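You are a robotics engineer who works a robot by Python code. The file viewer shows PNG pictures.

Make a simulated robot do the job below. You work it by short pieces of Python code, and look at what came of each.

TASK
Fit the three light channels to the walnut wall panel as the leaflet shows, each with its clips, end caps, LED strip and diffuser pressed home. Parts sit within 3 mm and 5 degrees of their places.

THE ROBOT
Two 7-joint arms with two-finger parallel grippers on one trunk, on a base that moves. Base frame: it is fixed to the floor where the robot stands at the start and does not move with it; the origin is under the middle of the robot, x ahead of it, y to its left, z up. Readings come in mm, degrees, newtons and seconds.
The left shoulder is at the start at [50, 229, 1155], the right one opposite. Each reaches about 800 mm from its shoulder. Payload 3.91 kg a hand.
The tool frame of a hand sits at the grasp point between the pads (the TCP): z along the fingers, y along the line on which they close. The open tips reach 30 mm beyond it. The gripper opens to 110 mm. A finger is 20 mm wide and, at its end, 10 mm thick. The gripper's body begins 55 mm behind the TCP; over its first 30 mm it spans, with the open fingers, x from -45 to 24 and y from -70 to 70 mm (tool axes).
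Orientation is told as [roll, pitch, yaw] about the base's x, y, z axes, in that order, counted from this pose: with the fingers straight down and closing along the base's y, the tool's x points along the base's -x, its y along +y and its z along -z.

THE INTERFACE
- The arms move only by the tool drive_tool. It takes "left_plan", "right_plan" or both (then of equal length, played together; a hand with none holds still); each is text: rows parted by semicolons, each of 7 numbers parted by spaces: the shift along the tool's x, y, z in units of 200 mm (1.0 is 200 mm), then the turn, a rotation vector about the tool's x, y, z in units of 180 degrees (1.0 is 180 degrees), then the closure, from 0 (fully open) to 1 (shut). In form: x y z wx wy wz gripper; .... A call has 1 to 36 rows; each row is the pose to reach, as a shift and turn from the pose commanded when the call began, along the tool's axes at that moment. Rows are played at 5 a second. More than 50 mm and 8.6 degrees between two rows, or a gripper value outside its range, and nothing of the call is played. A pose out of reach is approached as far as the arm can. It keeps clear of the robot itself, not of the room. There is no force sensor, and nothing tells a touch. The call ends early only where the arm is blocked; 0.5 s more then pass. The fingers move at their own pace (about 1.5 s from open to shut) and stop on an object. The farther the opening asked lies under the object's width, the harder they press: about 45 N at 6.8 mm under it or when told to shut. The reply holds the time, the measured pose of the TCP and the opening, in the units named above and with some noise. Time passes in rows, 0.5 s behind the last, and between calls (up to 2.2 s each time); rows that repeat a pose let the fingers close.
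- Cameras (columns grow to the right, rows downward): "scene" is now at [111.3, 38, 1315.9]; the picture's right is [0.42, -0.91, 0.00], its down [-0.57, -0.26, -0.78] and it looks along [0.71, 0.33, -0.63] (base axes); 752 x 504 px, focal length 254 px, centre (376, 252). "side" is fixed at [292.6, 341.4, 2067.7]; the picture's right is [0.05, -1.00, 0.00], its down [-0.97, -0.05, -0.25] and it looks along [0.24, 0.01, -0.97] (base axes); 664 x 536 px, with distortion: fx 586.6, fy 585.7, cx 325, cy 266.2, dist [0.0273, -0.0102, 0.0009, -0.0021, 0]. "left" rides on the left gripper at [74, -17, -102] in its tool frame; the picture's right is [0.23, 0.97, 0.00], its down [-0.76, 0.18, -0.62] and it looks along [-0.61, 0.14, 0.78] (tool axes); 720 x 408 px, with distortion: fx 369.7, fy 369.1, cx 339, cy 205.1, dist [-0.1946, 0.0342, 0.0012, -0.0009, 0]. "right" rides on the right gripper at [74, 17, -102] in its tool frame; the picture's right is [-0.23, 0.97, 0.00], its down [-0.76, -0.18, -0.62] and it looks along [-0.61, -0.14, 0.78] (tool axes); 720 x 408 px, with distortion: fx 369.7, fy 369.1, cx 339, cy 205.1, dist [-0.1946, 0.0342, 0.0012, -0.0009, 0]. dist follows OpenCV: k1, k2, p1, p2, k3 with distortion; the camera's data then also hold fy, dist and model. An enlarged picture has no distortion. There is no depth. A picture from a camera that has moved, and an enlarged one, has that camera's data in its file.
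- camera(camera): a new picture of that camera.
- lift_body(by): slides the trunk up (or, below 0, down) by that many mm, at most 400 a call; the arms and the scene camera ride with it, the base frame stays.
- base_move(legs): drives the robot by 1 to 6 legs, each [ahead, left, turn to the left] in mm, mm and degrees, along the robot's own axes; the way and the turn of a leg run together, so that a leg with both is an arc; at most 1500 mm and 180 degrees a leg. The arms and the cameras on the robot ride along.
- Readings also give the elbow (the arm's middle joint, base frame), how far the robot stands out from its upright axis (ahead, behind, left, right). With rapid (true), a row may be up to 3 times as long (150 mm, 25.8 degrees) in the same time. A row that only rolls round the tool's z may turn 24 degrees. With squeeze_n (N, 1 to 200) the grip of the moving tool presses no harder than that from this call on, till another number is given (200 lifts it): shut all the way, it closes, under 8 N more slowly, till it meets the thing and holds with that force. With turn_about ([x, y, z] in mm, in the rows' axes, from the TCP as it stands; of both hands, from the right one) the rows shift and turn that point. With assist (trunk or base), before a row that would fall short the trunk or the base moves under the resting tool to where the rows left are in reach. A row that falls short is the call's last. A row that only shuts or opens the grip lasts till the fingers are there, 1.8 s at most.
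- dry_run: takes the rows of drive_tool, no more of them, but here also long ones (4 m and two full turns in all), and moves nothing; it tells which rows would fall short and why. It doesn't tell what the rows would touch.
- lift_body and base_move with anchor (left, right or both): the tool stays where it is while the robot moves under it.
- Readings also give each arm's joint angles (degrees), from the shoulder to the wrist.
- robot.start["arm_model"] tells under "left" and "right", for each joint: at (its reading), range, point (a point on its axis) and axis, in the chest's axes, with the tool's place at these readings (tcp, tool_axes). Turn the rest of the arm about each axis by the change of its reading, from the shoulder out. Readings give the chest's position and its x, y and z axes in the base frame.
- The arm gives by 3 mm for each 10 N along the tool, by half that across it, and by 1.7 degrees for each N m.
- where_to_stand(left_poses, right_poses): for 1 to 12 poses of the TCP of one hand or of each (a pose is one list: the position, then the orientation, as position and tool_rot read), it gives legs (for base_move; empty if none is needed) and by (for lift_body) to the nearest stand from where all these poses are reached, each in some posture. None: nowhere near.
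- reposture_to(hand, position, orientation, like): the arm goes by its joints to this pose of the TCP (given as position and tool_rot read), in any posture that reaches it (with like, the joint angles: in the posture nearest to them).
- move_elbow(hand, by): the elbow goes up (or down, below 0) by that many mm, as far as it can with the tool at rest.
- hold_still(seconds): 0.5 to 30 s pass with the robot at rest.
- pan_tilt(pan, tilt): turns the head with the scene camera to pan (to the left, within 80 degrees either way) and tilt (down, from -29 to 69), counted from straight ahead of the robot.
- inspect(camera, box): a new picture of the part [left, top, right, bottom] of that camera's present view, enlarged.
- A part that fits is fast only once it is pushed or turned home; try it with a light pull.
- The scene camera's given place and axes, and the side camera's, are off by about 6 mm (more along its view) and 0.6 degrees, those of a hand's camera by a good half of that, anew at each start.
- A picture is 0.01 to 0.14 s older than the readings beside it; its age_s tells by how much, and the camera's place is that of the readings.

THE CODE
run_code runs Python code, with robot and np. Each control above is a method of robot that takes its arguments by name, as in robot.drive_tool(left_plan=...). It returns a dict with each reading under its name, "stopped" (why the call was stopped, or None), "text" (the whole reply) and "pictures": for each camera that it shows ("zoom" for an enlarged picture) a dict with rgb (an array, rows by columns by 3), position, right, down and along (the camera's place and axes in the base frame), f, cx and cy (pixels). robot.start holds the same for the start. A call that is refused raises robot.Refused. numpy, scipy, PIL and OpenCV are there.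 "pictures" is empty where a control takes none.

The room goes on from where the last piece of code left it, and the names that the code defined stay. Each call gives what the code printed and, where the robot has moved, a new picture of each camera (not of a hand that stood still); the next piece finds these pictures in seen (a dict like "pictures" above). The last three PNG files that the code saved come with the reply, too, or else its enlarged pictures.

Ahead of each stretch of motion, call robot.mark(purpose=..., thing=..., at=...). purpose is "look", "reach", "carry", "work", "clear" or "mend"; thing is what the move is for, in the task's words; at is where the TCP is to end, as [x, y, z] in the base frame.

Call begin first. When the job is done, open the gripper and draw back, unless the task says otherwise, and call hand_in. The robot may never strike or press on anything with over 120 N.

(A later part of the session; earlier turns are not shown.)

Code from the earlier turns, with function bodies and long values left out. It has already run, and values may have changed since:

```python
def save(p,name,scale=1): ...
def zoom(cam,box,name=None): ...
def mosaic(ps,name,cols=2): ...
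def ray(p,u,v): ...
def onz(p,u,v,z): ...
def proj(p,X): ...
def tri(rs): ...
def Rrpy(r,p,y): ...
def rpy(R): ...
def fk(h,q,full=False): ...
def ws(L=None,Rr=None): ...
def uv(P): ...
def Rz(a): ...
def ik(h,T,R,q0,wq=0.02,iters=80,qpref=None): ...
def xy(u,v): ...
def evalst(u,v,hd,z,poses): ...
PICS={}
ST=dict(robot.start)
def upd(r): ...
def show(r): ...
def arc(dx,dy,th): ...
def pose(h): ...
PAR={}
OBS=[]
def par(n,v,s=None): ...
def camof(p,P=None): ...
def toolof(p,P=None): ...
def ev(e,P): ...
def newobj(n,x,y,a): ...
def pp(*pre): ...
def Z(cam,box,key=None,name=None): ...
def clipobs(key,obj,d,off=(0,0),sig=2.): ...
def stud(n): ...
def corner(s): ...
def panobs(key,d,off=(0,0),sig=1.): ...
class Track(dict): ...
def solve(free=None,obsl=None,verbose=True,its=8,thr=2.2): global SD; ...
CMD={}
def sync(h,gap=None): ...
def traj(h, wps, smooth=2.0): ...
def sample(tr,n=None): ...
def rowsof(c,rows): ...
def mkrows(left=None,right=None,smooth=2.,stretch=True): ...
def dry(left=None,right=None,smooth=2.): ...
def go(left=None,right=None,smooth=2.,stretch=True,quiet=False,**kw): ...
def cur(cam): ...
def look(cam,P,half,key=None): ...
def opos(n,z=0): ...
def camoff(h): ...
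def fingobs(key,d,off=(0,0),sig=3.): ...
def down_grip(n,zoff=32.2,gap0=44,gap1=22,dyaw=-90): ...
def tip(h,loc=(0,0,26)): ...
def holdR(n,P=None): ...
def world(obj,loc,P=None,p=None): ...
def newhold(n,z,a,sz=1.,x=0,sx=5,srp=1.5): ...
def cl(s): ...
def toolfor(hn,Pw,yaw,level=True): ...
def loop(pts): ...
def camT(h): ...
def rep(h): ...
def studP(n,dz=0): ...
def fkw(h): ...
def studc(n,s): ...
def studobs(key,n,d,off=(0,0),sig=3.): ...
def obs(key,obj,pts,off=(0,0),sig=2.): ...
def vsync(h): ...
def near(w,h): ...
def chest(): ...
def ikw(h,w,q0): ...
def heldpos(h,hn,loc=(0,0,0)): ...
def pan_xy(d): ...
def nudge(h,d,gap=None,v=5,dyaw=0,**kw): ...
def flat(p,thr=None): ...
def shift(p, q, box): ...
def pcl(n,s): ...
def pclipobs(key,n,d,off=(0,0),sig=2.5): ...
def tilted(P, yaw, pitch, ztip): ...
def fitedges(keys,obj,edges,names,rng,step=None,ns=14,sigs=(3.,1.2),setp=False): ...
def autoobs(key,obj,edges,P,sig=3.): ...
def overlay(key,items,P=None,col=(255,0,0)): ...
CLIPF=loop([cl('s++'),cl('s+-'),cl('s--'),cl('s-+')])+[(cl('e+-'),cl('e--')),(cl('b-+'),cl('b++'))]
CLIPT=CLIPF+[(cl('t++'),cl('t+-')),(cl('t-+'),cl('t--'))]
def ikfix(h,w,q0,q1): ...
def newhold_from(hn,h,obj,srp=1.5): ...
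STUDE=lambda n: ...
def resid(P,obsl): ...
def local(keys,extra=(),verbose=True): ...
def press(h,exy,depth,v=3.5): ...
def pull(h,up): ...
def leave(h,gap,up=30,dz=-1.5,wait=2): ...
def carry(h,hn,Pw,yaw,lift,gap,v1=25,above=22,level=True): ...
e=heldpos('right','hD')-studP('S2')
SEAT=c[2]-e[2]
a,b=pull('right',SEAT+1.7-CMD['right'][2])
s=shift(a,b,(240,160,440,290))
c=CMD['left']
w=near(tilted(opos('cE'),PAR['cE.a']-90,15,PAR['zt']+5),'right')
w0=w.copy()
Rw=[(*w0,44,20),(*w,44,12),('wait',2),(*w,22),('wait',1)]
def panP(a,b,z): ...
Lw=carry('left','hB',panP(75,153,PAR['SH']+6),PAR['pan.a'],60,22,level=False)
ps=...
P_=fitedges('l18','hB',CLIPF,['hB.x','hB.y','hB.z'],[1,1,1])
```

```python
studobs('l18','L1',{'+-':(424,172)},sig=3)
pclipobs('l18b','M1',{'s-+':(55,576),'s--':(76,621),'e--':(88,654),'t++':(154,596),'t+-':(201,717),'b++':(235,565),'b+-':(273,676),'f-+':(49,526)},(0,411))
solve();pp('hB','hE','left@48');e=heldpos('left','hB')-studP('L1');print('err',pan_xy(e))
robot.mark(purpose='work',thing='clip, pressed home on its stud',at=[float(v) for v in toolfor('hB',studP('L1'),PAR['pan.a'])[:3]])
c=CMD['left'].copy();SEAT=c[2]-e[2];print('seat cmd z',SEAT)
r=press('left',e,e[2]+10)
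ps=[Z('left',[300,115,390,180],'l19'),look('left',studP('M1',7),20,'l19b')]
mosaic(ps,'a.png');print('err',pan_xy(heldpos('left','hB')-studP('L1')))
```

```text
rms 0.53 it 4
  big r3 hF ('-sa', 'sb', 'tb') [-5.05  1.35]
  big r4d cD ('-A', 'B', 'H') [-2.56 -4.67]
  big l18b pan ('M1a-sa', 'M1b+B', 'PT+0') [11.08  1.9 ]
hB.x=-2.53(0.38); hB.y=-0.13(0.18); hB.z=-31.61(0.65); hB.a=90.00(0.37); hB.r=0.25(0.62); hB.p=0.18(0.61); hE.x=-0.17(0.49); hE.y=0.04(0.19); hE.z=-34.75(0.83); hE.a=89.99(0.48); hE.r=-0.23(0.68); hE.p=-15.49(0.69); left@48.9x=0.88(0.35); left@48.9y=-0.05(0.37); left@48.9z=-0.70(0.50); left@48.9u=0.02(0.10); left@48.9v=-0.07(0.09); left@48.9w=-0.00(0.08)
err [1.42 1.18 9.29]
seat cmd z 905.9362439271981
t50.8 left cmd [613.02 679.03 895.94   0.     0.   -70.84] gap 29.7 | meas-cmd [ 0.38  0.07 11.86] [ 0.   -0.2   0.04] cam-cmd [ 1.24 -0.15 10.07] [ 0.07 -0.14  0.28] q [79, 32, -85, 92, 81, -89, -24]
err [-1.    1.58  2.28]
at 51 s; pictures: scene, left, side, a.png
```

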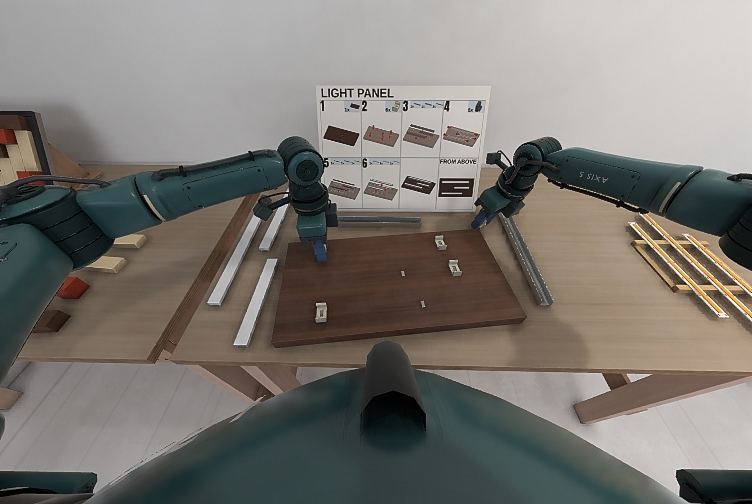

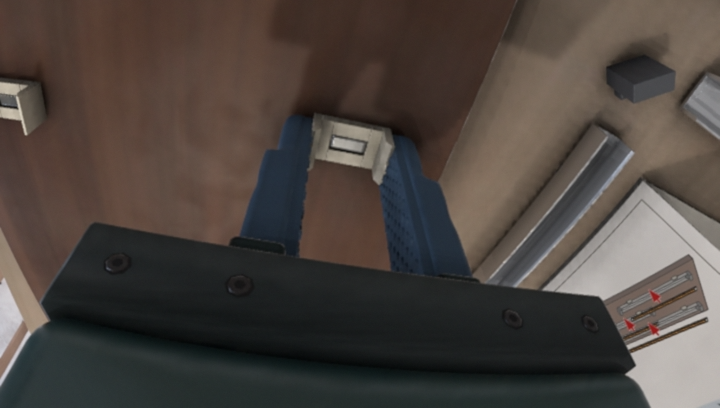

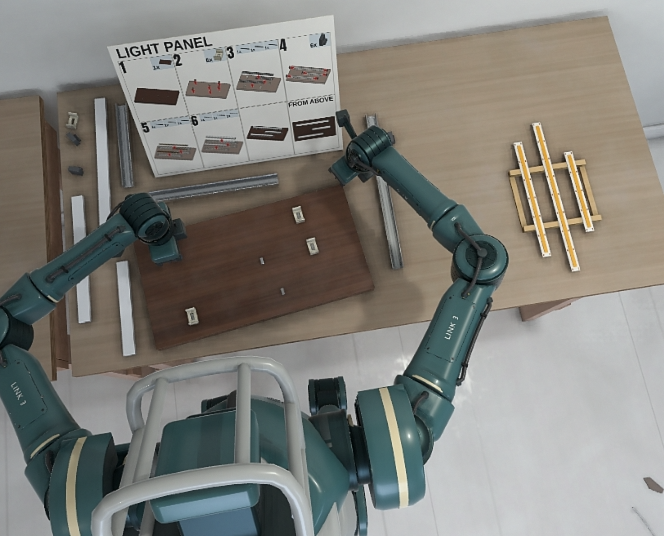

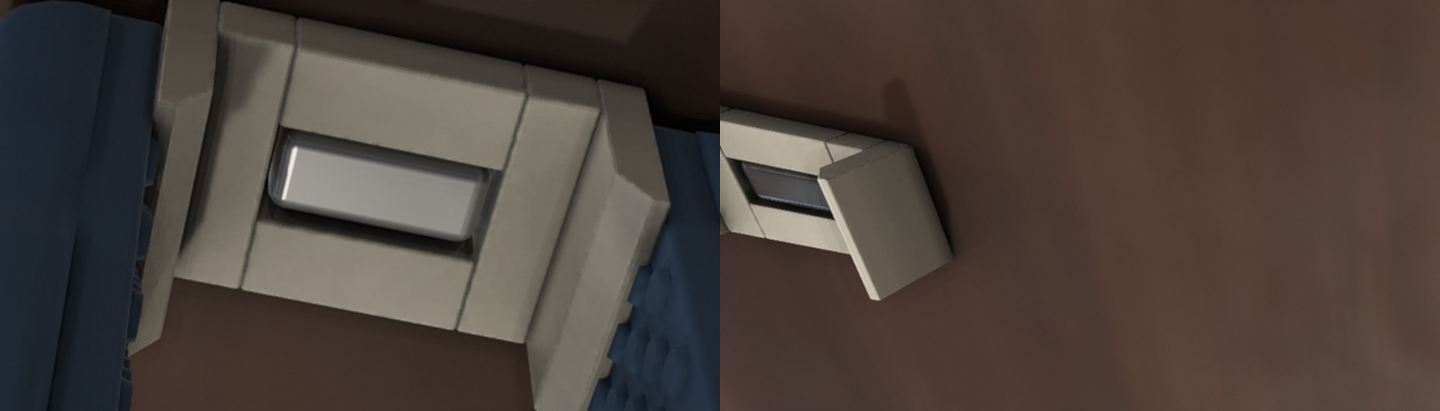

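```python
OBS[:]=[o for o in OBS if not(o[0]=='l18b' and o[2][2]=='PT+0' and '-sa' in o[2][0])]
a,b=pull('left',SEAT+1.9-CMD['left'][2]);s=shift(a,b,(280,150,470,230));print(s)
assert np.hypot(s[0],s[1])<2.5
Lw=leave('left',44)+[(715,860,985,0,0,-90,44)]
Rw=carry('right','hE',studP('M2',PAR['SH']+6),PAR['pan.a'],62,22,above=30)
robot.mark(purpose='carry',thing='right clip to its stud; left hand toward the far clip',at=[float(v) for v in Rw[-1][:3]])
r=go(Lw,Rw,smooth=1.5,stretch=False)
ps=[look('right',tip('right',(0,0,30)),12,'r20'),look('right',studP('S1',4),12,'r20b'),look('right',studP('S2',7),20,'r20c')]
P_=fitedges('r20','hE',CLIPF,['hE.x','hE.y','hE.z'],[1,1,1]);autoobs('r20','hE',CLIPF,P_)
ps.append(overlay('r20',[('hE',CLIPF),('pan',STUDE('M2'))]))
mosaic(ps,'a.png');print('err',pan_xy(heldpos('right','hE')-studP('M2')))
```

```text
t51.7 left cmd [613.02 679.03 907.84   0.     0.   -70.84] gap 29.7 | meas-cmd [ 0.58  0.07 -0.04] [-0.4  -0.2   0.04] cam-cmd [ 2.68 -0.54 -1.63] [-0.25 -0.14  0.26] q [79, 32, -85, 92, 81, -89, -24]
z reading change 0.0
[-0.24 -0.14  1.  ]
t55.1 left cmd [715. 860. 985.   0.   0. -90.] gap 44.7 | meas-cmd [-1.2  0.1 -0.6] [0.  0.1 0.2] cam-cmd [-0.03  0.54 -2.13] [-0.16 -0.02  0.28] q [90, 28, -83, 46, 85, -95, -85]
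t55.1 right cmd [539.21 437.76 917.03   0.24  15.49 -70.77] gap 29.8 | meas-cmd [-0.61 -0.86 -0.43] [ 0.46 -0.19  0.37] cam-cmd [-2.77 -1.86 -2.48] [ 0.43 -0.13  0.1 ] q [89, 44, -99, 122, -92, 67, -19]
fit hE {'hE.x': -0.35, 'hE.y': 0.09, 'hE.z': 0.62} score 36.9
err [-0.64 -0.72  9.23]
at 55 s; pictures: scene, right, left, side, a.png
```

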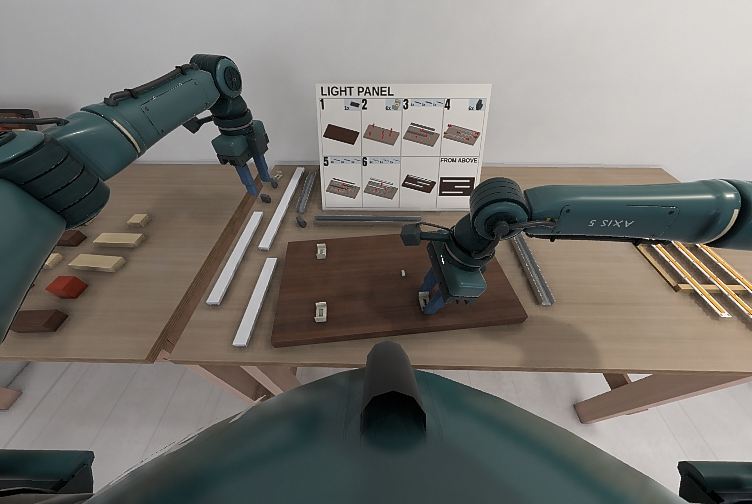

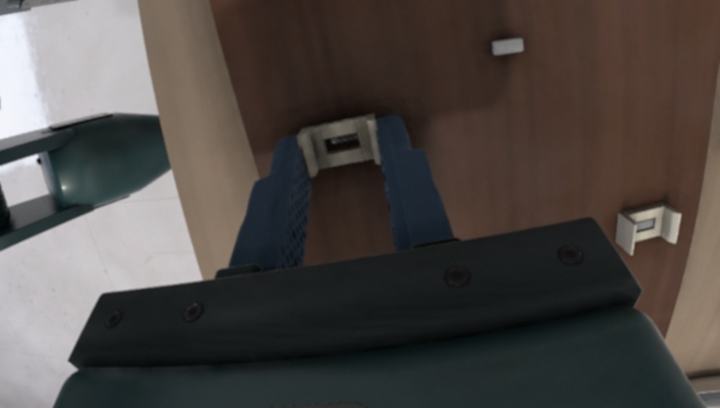

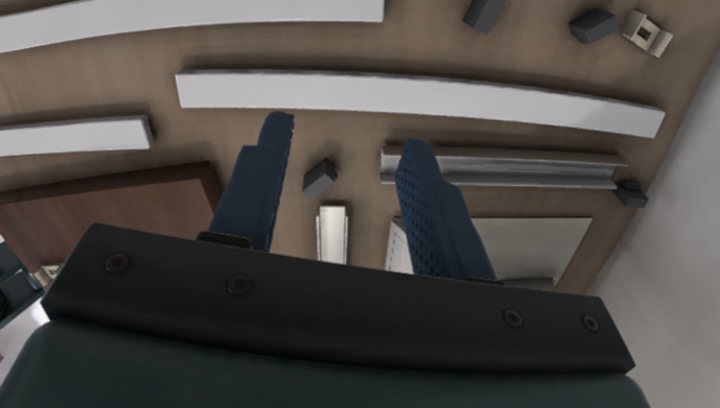

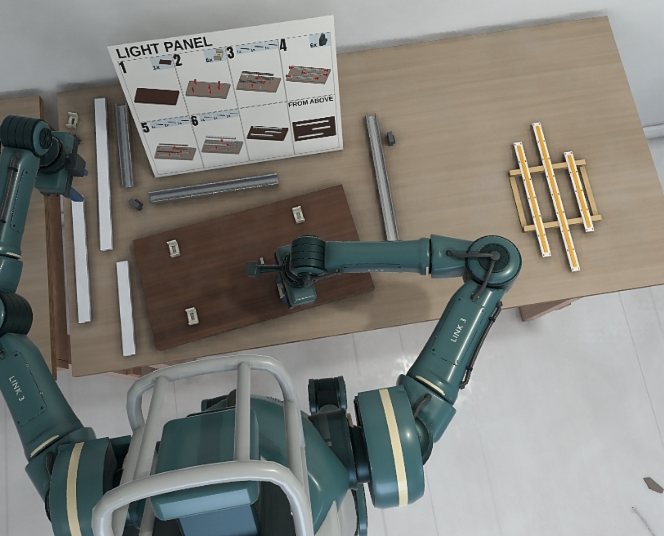

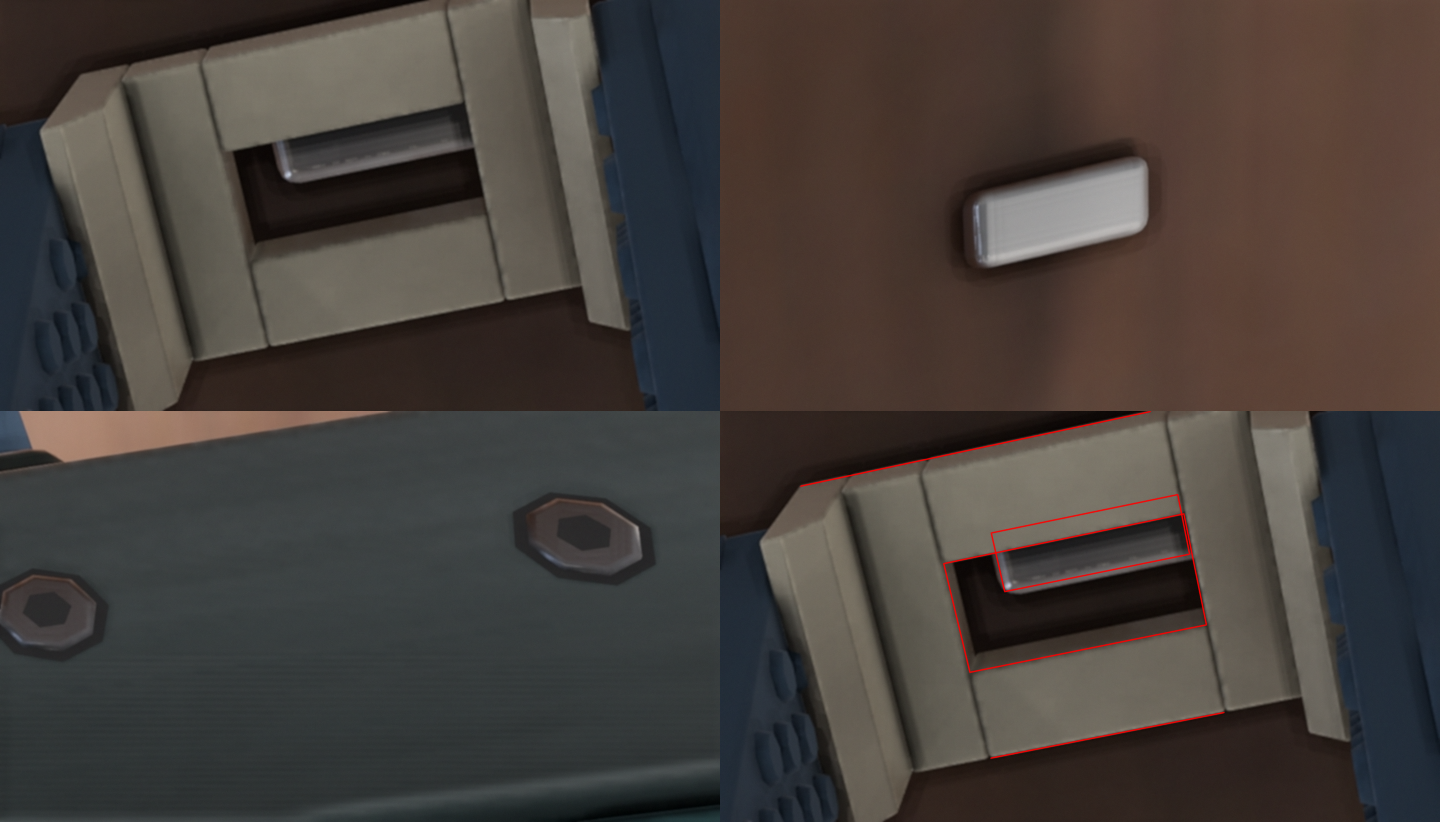

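```python
studobs('r20','M2',{'--':(299,169)},sig=3);panobs('r20b',{'S1':(1063,213)},(720,0),3)
qs=[Z('left',[550,0,690,80],'l20a'),Z('left',[570,150,680,220],'l20b'),Z('left',[280,140,390,240],'l20c'),Z('left',[440,0,530,50],'l20d'),Z('left',[440,190,660,310],'l20e')]
solve(verbose=False);pp('hE','right@55');e=heldpos('right','hE')-studP('M2');print('err',pan_xy(e))
robot.mark(purpose='work',thing='clip, pressed home on its stud',at=[float(v) for v in toolfor('hE',studP('M2'),PAR['pan.a'])[:3]])
c=CMD['right'].copy();SEAT=c[2]-e[2];print('seat cmd z',SEAT)
r=press('right',e,e[2]+10)
ps=[Z('right',[298,110,388,175],'r21')]
mosaic(ps+qs,'a.png');print('err',pan_xy(heldpos('right','hE')-studP('M2')))
```

```text
hE.x=-0.33(0.39); hE.y=0.07(0.16); hE.z=-34.46(0.65); hE.a=89.98(0.30); hE.r=-0.25(0.65); hE.p=-15.49(0.66); right@55.1x=-0.65(0.33); right@55.1y=-0.78(0.32); right@55.1z=0.05(0.56); right@55.1u=-0.01(0.10); right@55.1v=0.01(0.10); right@55.1w=-0.02(0.09)
err [-1.59 -1.18  9.68]
seat cmd z 907.3509877685174
t57.1 right cmd [540.33 439.4  897.35   0.24  15.49 -70.77] gap 29.8 | meas-cmd [-1.33 -1.   11.85] [0.46 0.21 0.47] cam-cmd [-4.46 -0.75  9.08] [0.42 0.17 0.17] q [88, 43, -100, 121, -93, 66, -20]
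err [0.13 0.86 2.3 ]
at 57 s; pictures: scene, right, side, a.png
```

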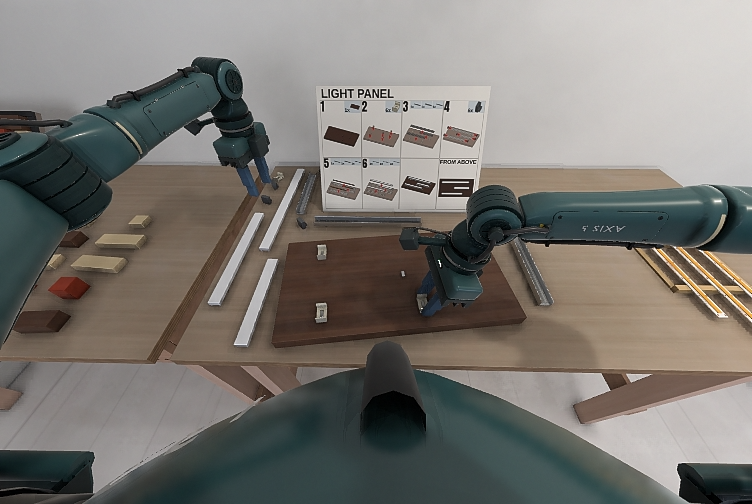

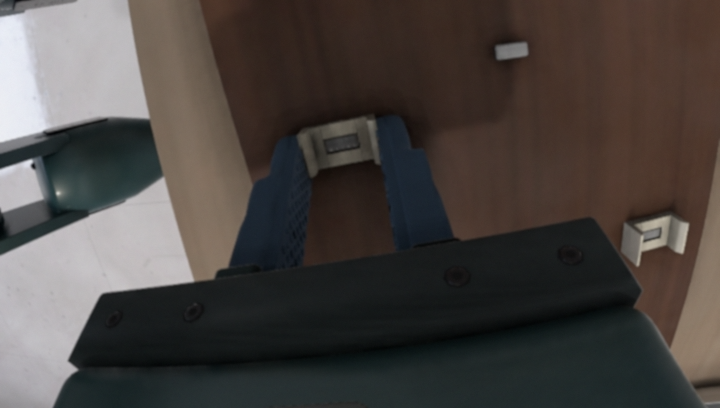

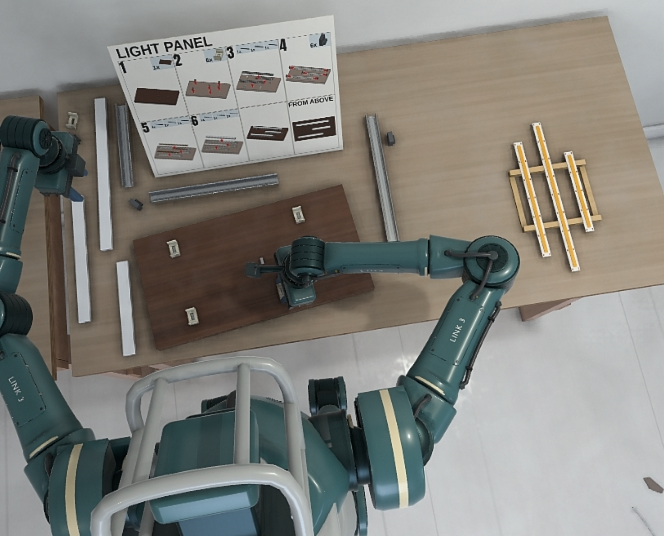

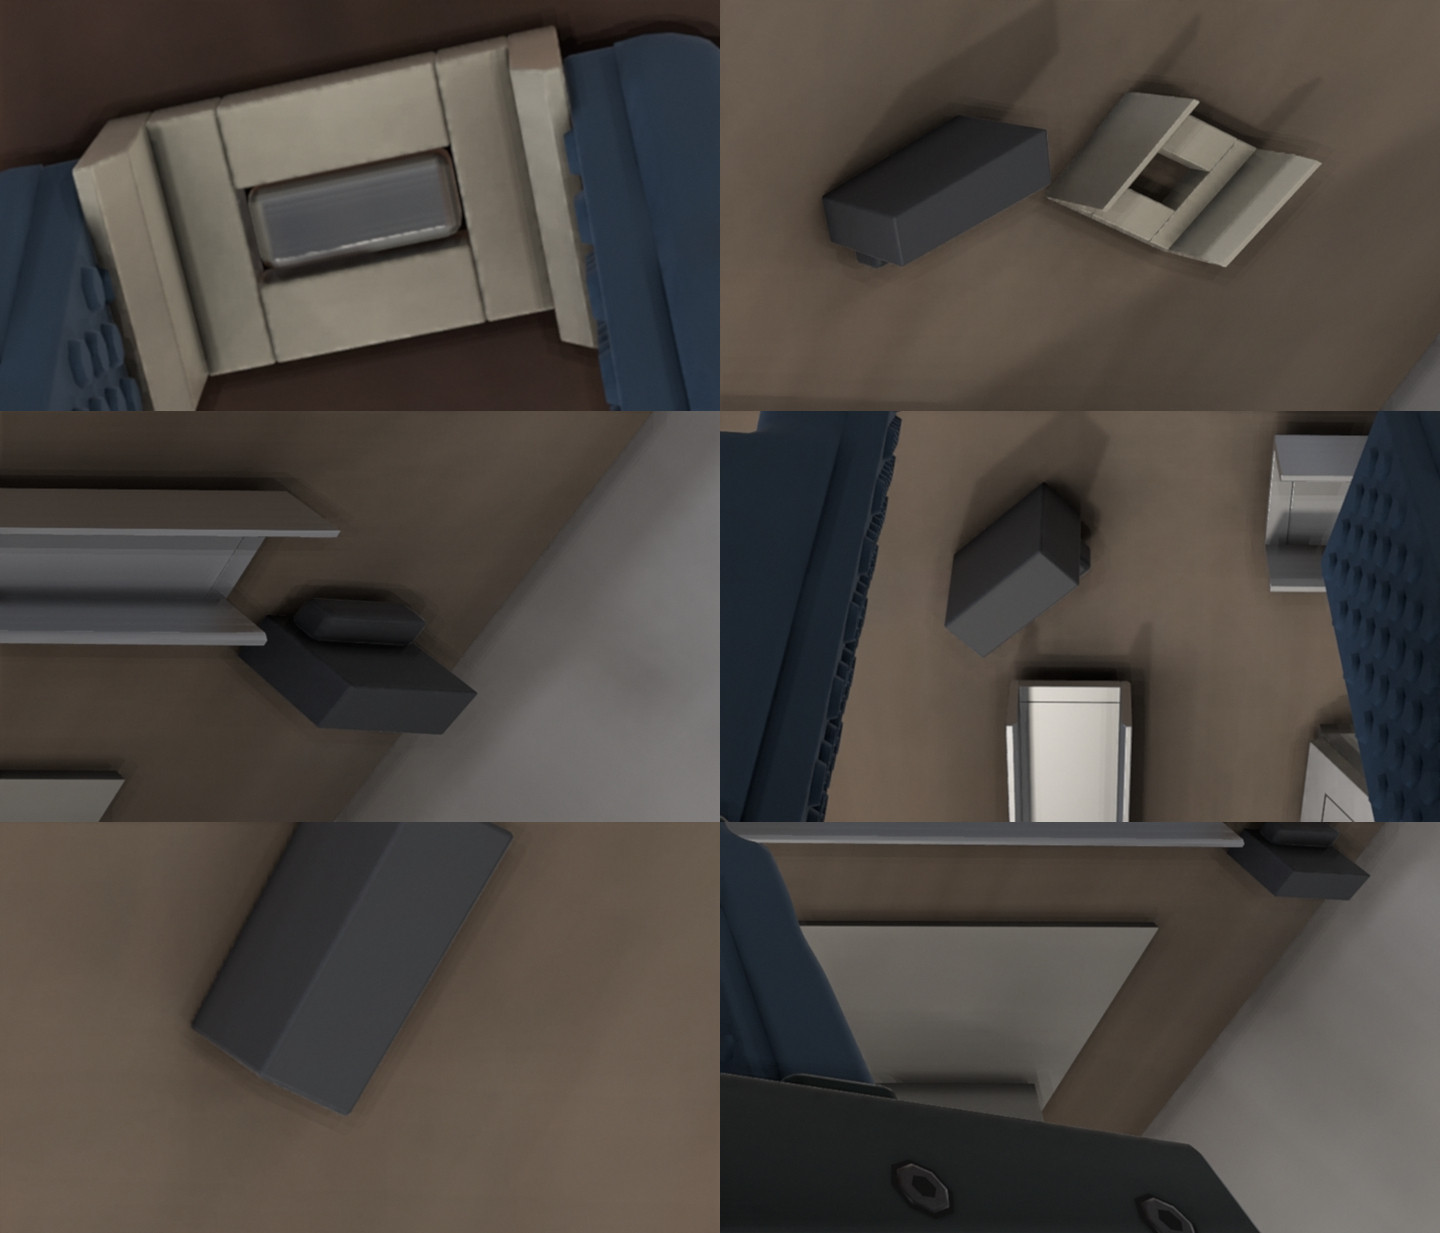

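```python
a,b=pull('right',SEAT+1.9-CMD['right'][2]);s=shift(a,b,(240,130,440,250));print(s)
ps=[Z('side',[600,90,664,160],'side_wall'),Z('side',[0,70,70,130],'side_wall2'),look('side',[905,228,862],25,'side_k4'),look('side',[717,781,862],25,'side_k3'),look('scene',[905,228,862],25,'sc_k4'),look('scene',[717,781,862],25,'sc_k3')]
mosaic(ps,'a.png')
```

```text
t57.9 right cmd [540.33 439.4  909.25   0.24  15.49 -70.77] gap 29.8 | meas-cmd [-1.33 -0.8  -0.05] [ 0.26 -0.19  0.27] cam-cmd [-3.48 -1.22 -2.92] [ 0.21 -0.01  0.04] q [88, 43, -100, 121, -93, 66, -19]
z reading change 0.0
[ 0.1 -0.   1. ]
at 58 s; pictures: scene, side, a.png
```

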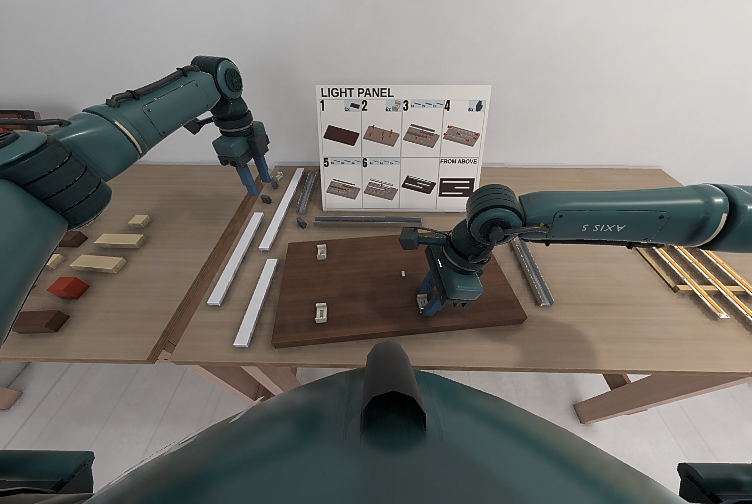

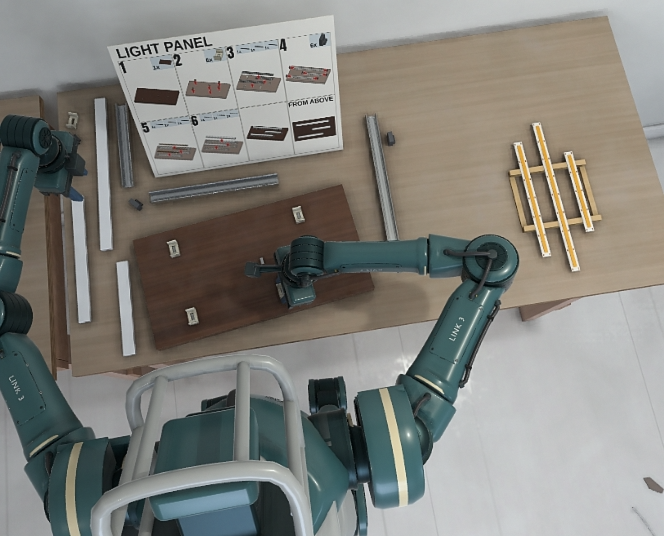

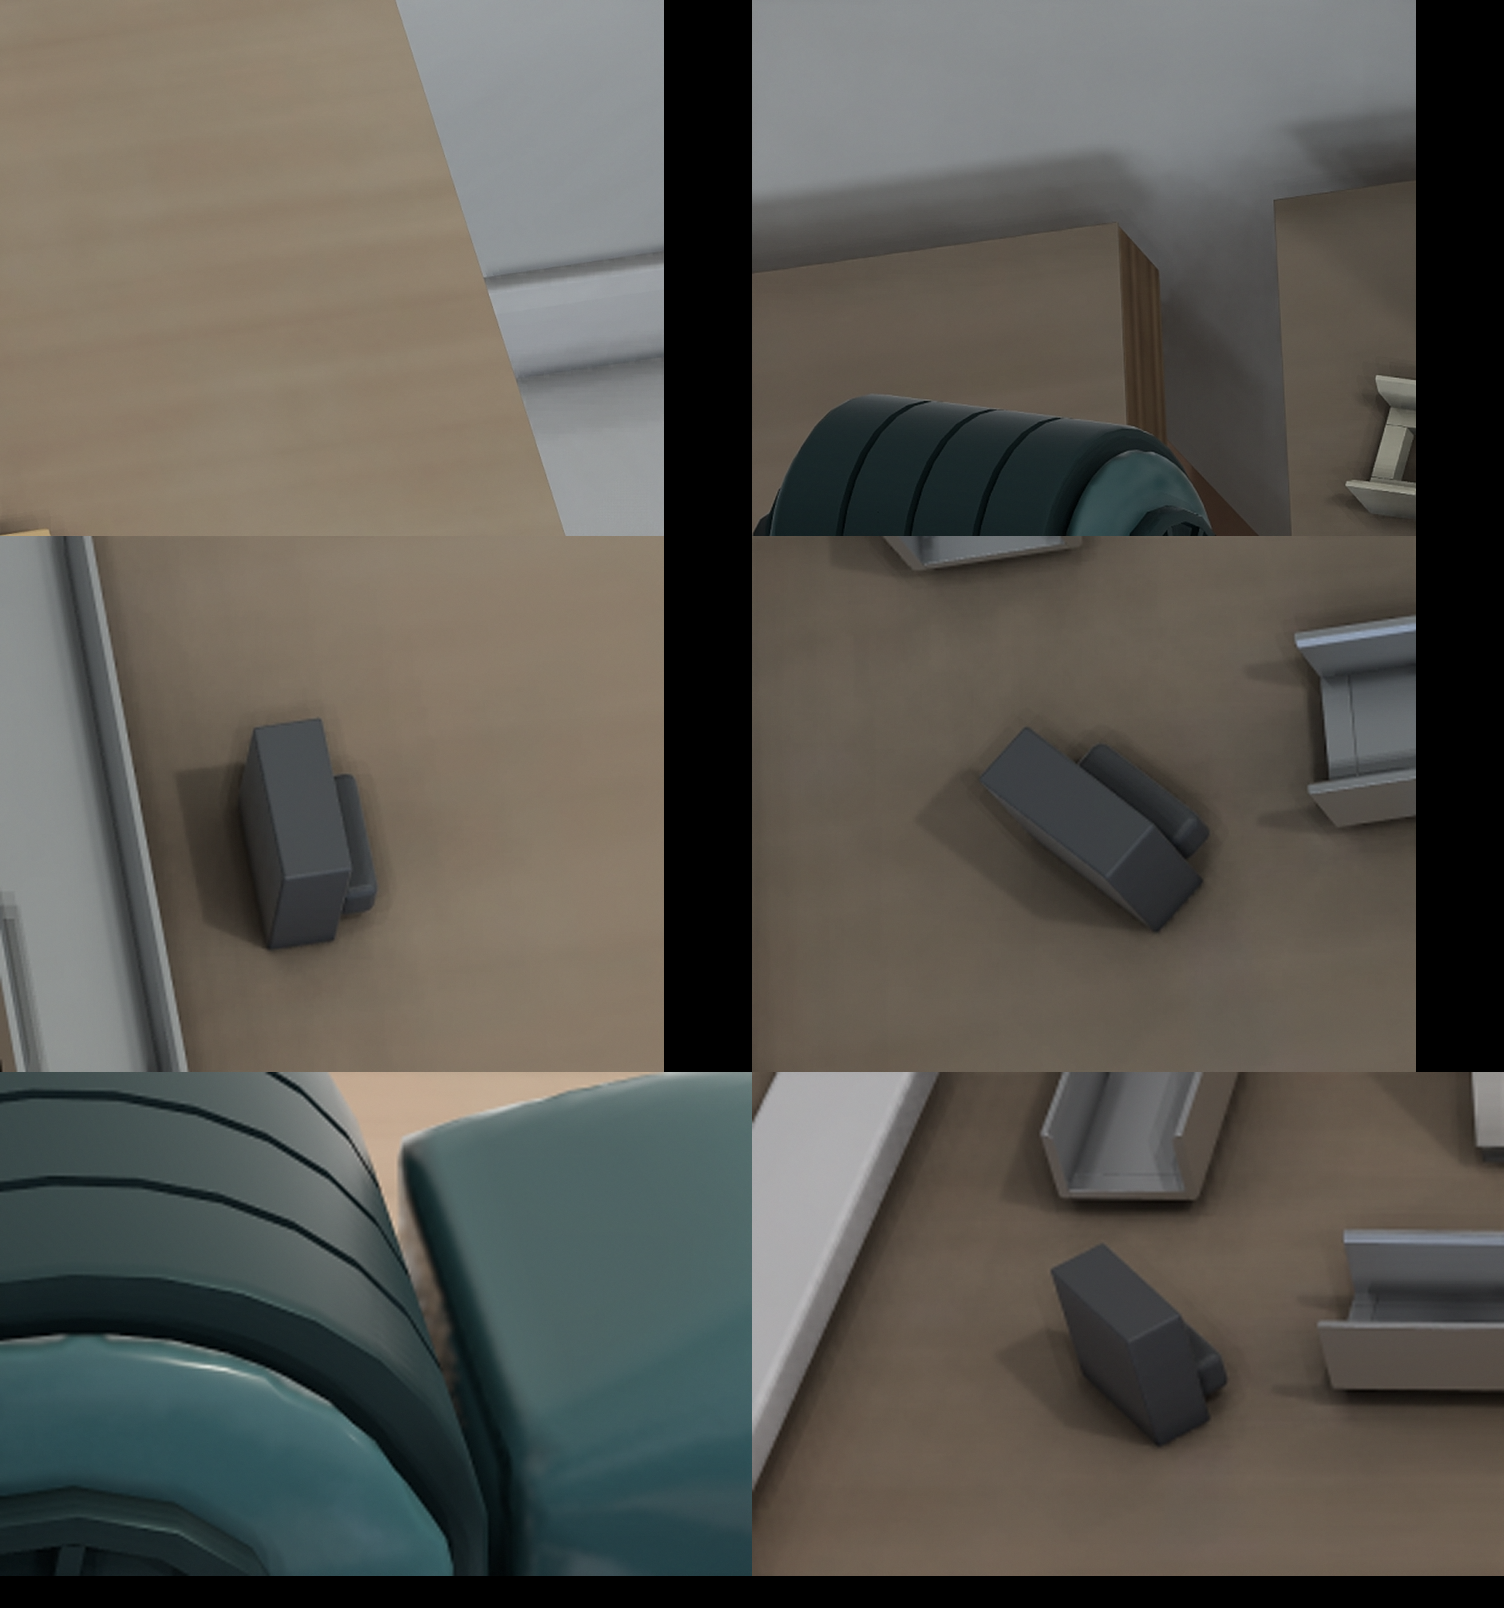

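```python
for n,v in dict(CW=12,CD=10,CH=24,NW=12,NH=18,LS=100,LM=140,LL=180).items(): par(n,v,5)
def kp(s): return ('0' if s[0]=='f' else '-CD',s[1].strip('+')+'CW','CH' if s[2]=='t' else 0)
def capobs(key,obj,d,off=(0,0),sig=2.): obs(key,obj,[(kp(k),v) for k,v in d.items()],off,sig)
def chp(L,s): return (s[0].strip('+')+L,s[1].strip('+')+'NW','NH' if s[2]=='t' else 0)
def chobs(key,obj,L,d,off=(0,0),sig=2.): obs(key,obj,[(chp(L,k),v) for k,v in d.items()],off,sig)
for n,x,y,a in(('k1',862,935,-45),('k2',790,920,-25),('k3',718,780,-40),('k4',905,225,-78),('k5',985,828,85),('nS',855,826,12),('nM',766,615,102)): newobj(n,x,y,a)
capobs('side_k4','k4',{'b+t':(254,728),'f+t':(321,718),'f-t':(350,869),'b-t':(284,879),'b-b':(271,949),'f-b':(335,939)},(0,536))
capobs('side_k3','k3',{'b+t':(979,779),'f+t':(1027,727),'f-t':(1155,826),'b-t':(1108,878),'b-b':(1157,932),'f-b':(1203,882)},(752,536))
capobs('sc_k3','k3',{'b+t':(1052,1269),'f+t':(1102,1244),'f-t':(1178,1316),'b-t':(1128,1343),'b-b':(1161,1446),'f-b':(1210,1420),'b+b':(1083,1372)},(752,1072))
capobs('l20c','k3',{'b+t':(1040,552),'f+t':(1079,582),'f-t':(984,657),'b-t':(945,626),'b+b':(1044,483),'f+b':(1082,511),'b-b':(954,555)},(720,411))
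capobs('l20a','k1',{'b+b':(961,116),'b-b':(823,197),'b+t':(1046,130),'b-t':(895,215),'f-t':(904,266),'f+t':(1051,184),'f-b':(831,241)},(720,0))
capobs('l20d','k2',{'f-t':(349,1115),'b-t':(260,1074),'f+t':(513,835),'b-b':(191,1026)},(0,822),3)
capobs('l20b','k5',{'f+t':(350,686),'b+t':(320,726),'f-t':(477,692),'b-t':(443,734),'f+b':(271,616),'b+b':(238,653)},(0,411))
clipobs('l20a','cA',{'t-+':(1198,101),'b--':(1046,198),'b-+':(1131,92),'t++':(1321,162),'t+-':(1226,267)},(720,0),3)
chobs('l20b','nS','LS',{'++b':(286,492),'++t':(340,531),'+-t':(266,645)},(0,411),3)
chobs('l20c','nS','LS',{'-+b':(1273,435),'-+t':(1282,476),'--t':(1270,591)},(720,411))
chobs('sc_k3','nS','LS',{'-+t':(1042,1134),'-+b':(1059,1198),'--b':(1197,1200),'--t':(1182,1137)},(752,1072))
chobs('l20c','nM','LM',{'++b':(1011,682),'+-b':(1130,681),'++t':(1007,726),'+-t':(1131,726)},(720,411))
chobs('sc_k3','nM','LM',{'++t':(1319,1324),'++b':(1331,1389),'+-t':(1344,1231)},(752,1072))
chobs('side_k3','nM','LM',{'++t':(1308,790),'++b':(1336,826),'+-t':(1295,634)},(752,536))
chobs('sc1_D','nM','LM',{'-+t':(826,824),'-+b':(815,888),'--t':(812,729)},(752,536))
solve();pp('C','N','LS','LM','k','n','cA','zt')
c=camof(PICS['side_wall'])
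print('baseboard foot',uv(onz(c,590,367,0)),'top z80',uv(onz(c,590,263,80)),'top z100',uv(onz(c,590,263,100)))
c=camof(PICS['side_wall2']);print('table BL',uv(onz(c,1274-752,200,PAR['zt'])),uv(onz(c,1415-752,180,PAR['zt'])))
c=camof(PICS['l20b']);print('back edge',uv(onz(c,650,0,PAR['zt'])),uv(onz(c,335,408,PAR['zt'])),'plate corner',uv(onz(c,123,368,PAR['zt']+3)))
for n in('k1','k2','k3','k4','k5','cA','nS','nM'): print(n,uv(opos(n)))
```

```text
rms 0.68 it 7
  big r3 hF ('-sa', 'sb', 'tb') [-5.05  1.37]
  big r4d cD ('-A', 'B', 'H') [-2.55 -4.72]
  big sc_k3 k3 ('-CD', '-CW', 0) [-3.22 -4.01]
  big sc_k3 k3 ('0', '-CW', 0) [-1.75 -5.03]
  big l20c k3 ('0', 'CW', 0) [-3.08  6.73]
  big l20c k3 ('-CD', '-CW', 0) [-2.39  4.35]
  big l20b nS ('LS', 'NW', 0) [-6.36 -3.59]
  big l20c nS ('-LS', 'NW', 0) [ 1.71 -5.06]
  big sc_k3 nS ('-LS', 'NW', 0) [7.08 9.48]
  big sc_k3 nS ('-LS', '-NW', 0) [3.51 8.88]
  big l20c nM ('LM', 'NW', 0) [ 2.89 -8.72]
  big l20c nM ('LM', '-NW', 0) [ 0.52 -7.23]
  big sc_k3 nM ('LM', 'NW', 0) [5.34 8.02]
  big side_k3 nM ('LM', 'NW', 0) [6.41 2.54]
  big sc1_D nM ('-LM', 'NW', 0) [-1.07  6.39]
zt=849.77(0.52); cA.x=906.90(0.72); cA.y=949.45(0.68); cA.a=-4.94(0.35); CW=11.90(0.06); CD=9.49(0.11); CH=21.61(0.17); NW=11.59(0.10); NH=15.69(0.23); LS=100.85(0.36); LM=140.53(0.17); k1.x=863.38(0.67); k1.y=934.52(0.64); k1.a=-43.75(0.67); k2.x=789.13(0.56); k2.y=919.87(0.57); k2.a=-8.24(0.75); k3.x=717.82(0.40); k3.y=777.38(0.40); k3.a=-34.52(0.37); k4.x=901.51(0.53); k4.y=228.49(0.49); k4.a=-77.91(0.57); k5.x=982.38(1.01); k5.y=832.16(0.68); k5.a=98.60(0.74); nS.x=855.37(0.67); nS.y=822.20(0.54); nS.a=11.99(0.16); nM.x=761.34(0.38); nM.y=614.10(0.37); nM.a=102.42(0.11)
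baseboard foot [  669.38 -1127.6 ] top z80 [  690.56 -1089.22] top z100 [  682.06 -1075.49]
table BL [653.16 773.15] [653.27 736.88]
back edge [652.26 653.7 ] [652.63 558.77] plate corner [598.85 571.85]
k1 [526.76 734.38]
k2 [451.1 735.5]
k3 [351.72 610.98]
k4 [417.2   35.95]
k5 [621.85 609.52]
cA [572.43 739.93]
nS [495.57 626.19]
nM [360.32 442.23]
at 58 s; pictures: none, as the robot has not moved
```

```python
par('NB',1,1)
def chp(L,s): return (s[0].strip('+')+L,s[1].strip('+')+'NW','NH' if s[2]=='t' else 'NB')
for i,o in enumerate(OBS):
    if o[1] in('nS','nM') and o[2][2]==0: OBS[i]=(o[0],o[1],o[2][:2]+('NB',),o[3],o[4])
solve();pp('C','N','LS','LM','n')
def ws(L=None,Rr=None):
    kw={}
    if L: kw['left_poses']=[[float(x) for x in p] for p in L]
    if Rr: kw['right_poses']=[[float(x) for x in p] for p in Rr]
    r=robot.where_to_stand(**kw)
    if r.get('legs'):
        x,y,hd=ST['robot x, y, heading'];p=np.array([x,y,0.])
        for l in r['legs']: p+=Rz(hd)@[l[0],l[1],0];hd+=l[2]
        print(r['legs'],r['by'],'uv',uv(p),'rel',hd-12)
    else: print(r['text'].replace('\n',' '))
A_=[907,949.5,882,0,0,-95];K5=[983,827,885,-8,0,-81]
ws([A_]);ws([K5]);ws([A_,[599,495,915,0,0,-71]]);ws([A_,K5]);ws([[930,949.5,882,0,0,-95]]);ws([[1000,949.5,882,0,0,-95]]);ws([A_],[[781,240,882,0,0,11]]);ws([A_],[[761,614,882,0,0,-78]])
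```

```text
rms 0.50 it 4
  big r3 hF ('-sa', 'sb', 'tb') [-5.04  1.39]
  big r4d cD ('-A', 'B', 'H') [-2.55 -4.64]
CW=11.84(0.06); CD=9.47(0.11); CH=22.26(0.18); NW=11.74(0.09); NH=17.32(0.25); LS=100.36(0.34); LM=140.14(0.16); nS.x=853.97(0.66); nS.y=821.99(0.53); nS.a=12.11(0.15); nM.x=759.91(0.38); nM.y=613.85(0.37); nM.a=102.16(0.10); NB=3.58(0.27)
[[75.0, 75.0, 0.0], [0.0, 0.0, -60.0]] -200.0 uv [-183.31  481.24] rel -59.2
legs: None by: None
[[75.0, 75.0, 0.0], [0.0, 0.0, -60.0]] -200.0 uv [-183.31  481.24] rel -59.2
legs: None by: None
legs: None by: None
legs: None by: None
legs: None by: None
legs: None by: None
at 58 s; pictures: scene, side
```

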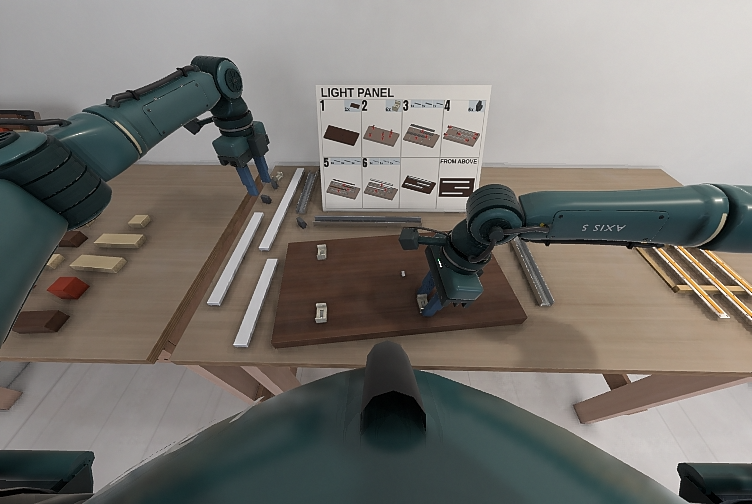

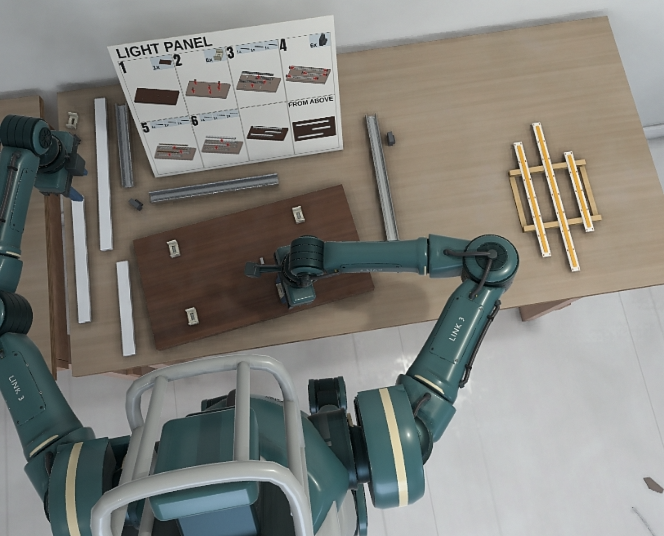

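```python
c=CMD['right']
Rw=leave('right',50)+[(560,330,1010,0,0,-78,50)]
robot.mark(purpose='clear',thing='fifth clip',at=[560,330,1010])
r=go(right=Rw,smooth=1.5)
ps=[Z('scene',[308,205,368,235],'sc_nMa'),Z('scene',[368,205,428,235],'sc_nMb'),Z('scene',[368,128,402,150]),Z('scene',[404,122,446,150]),Z('scene',[520,280,570,315],'sc_nLa'),Z('scene',[482,188,532,222],'sc_nLb')]
mosaic(ps,'a.png')
```

```text
t60.4 right cmd [ 560.  330. 1010.    0.    0.  -78.] gap 49.7 | meas-cmd [-1.3 -1.4 -0.9] [0.1 0.1 0.1] cam-cmd [-4.24 -0.66 -2.17] [ 0.11  0.18 -0.02] q [104, 56, -96, 126, -81, 89, -20]
at 60 s; pictures: scene, right, side, a.png
```

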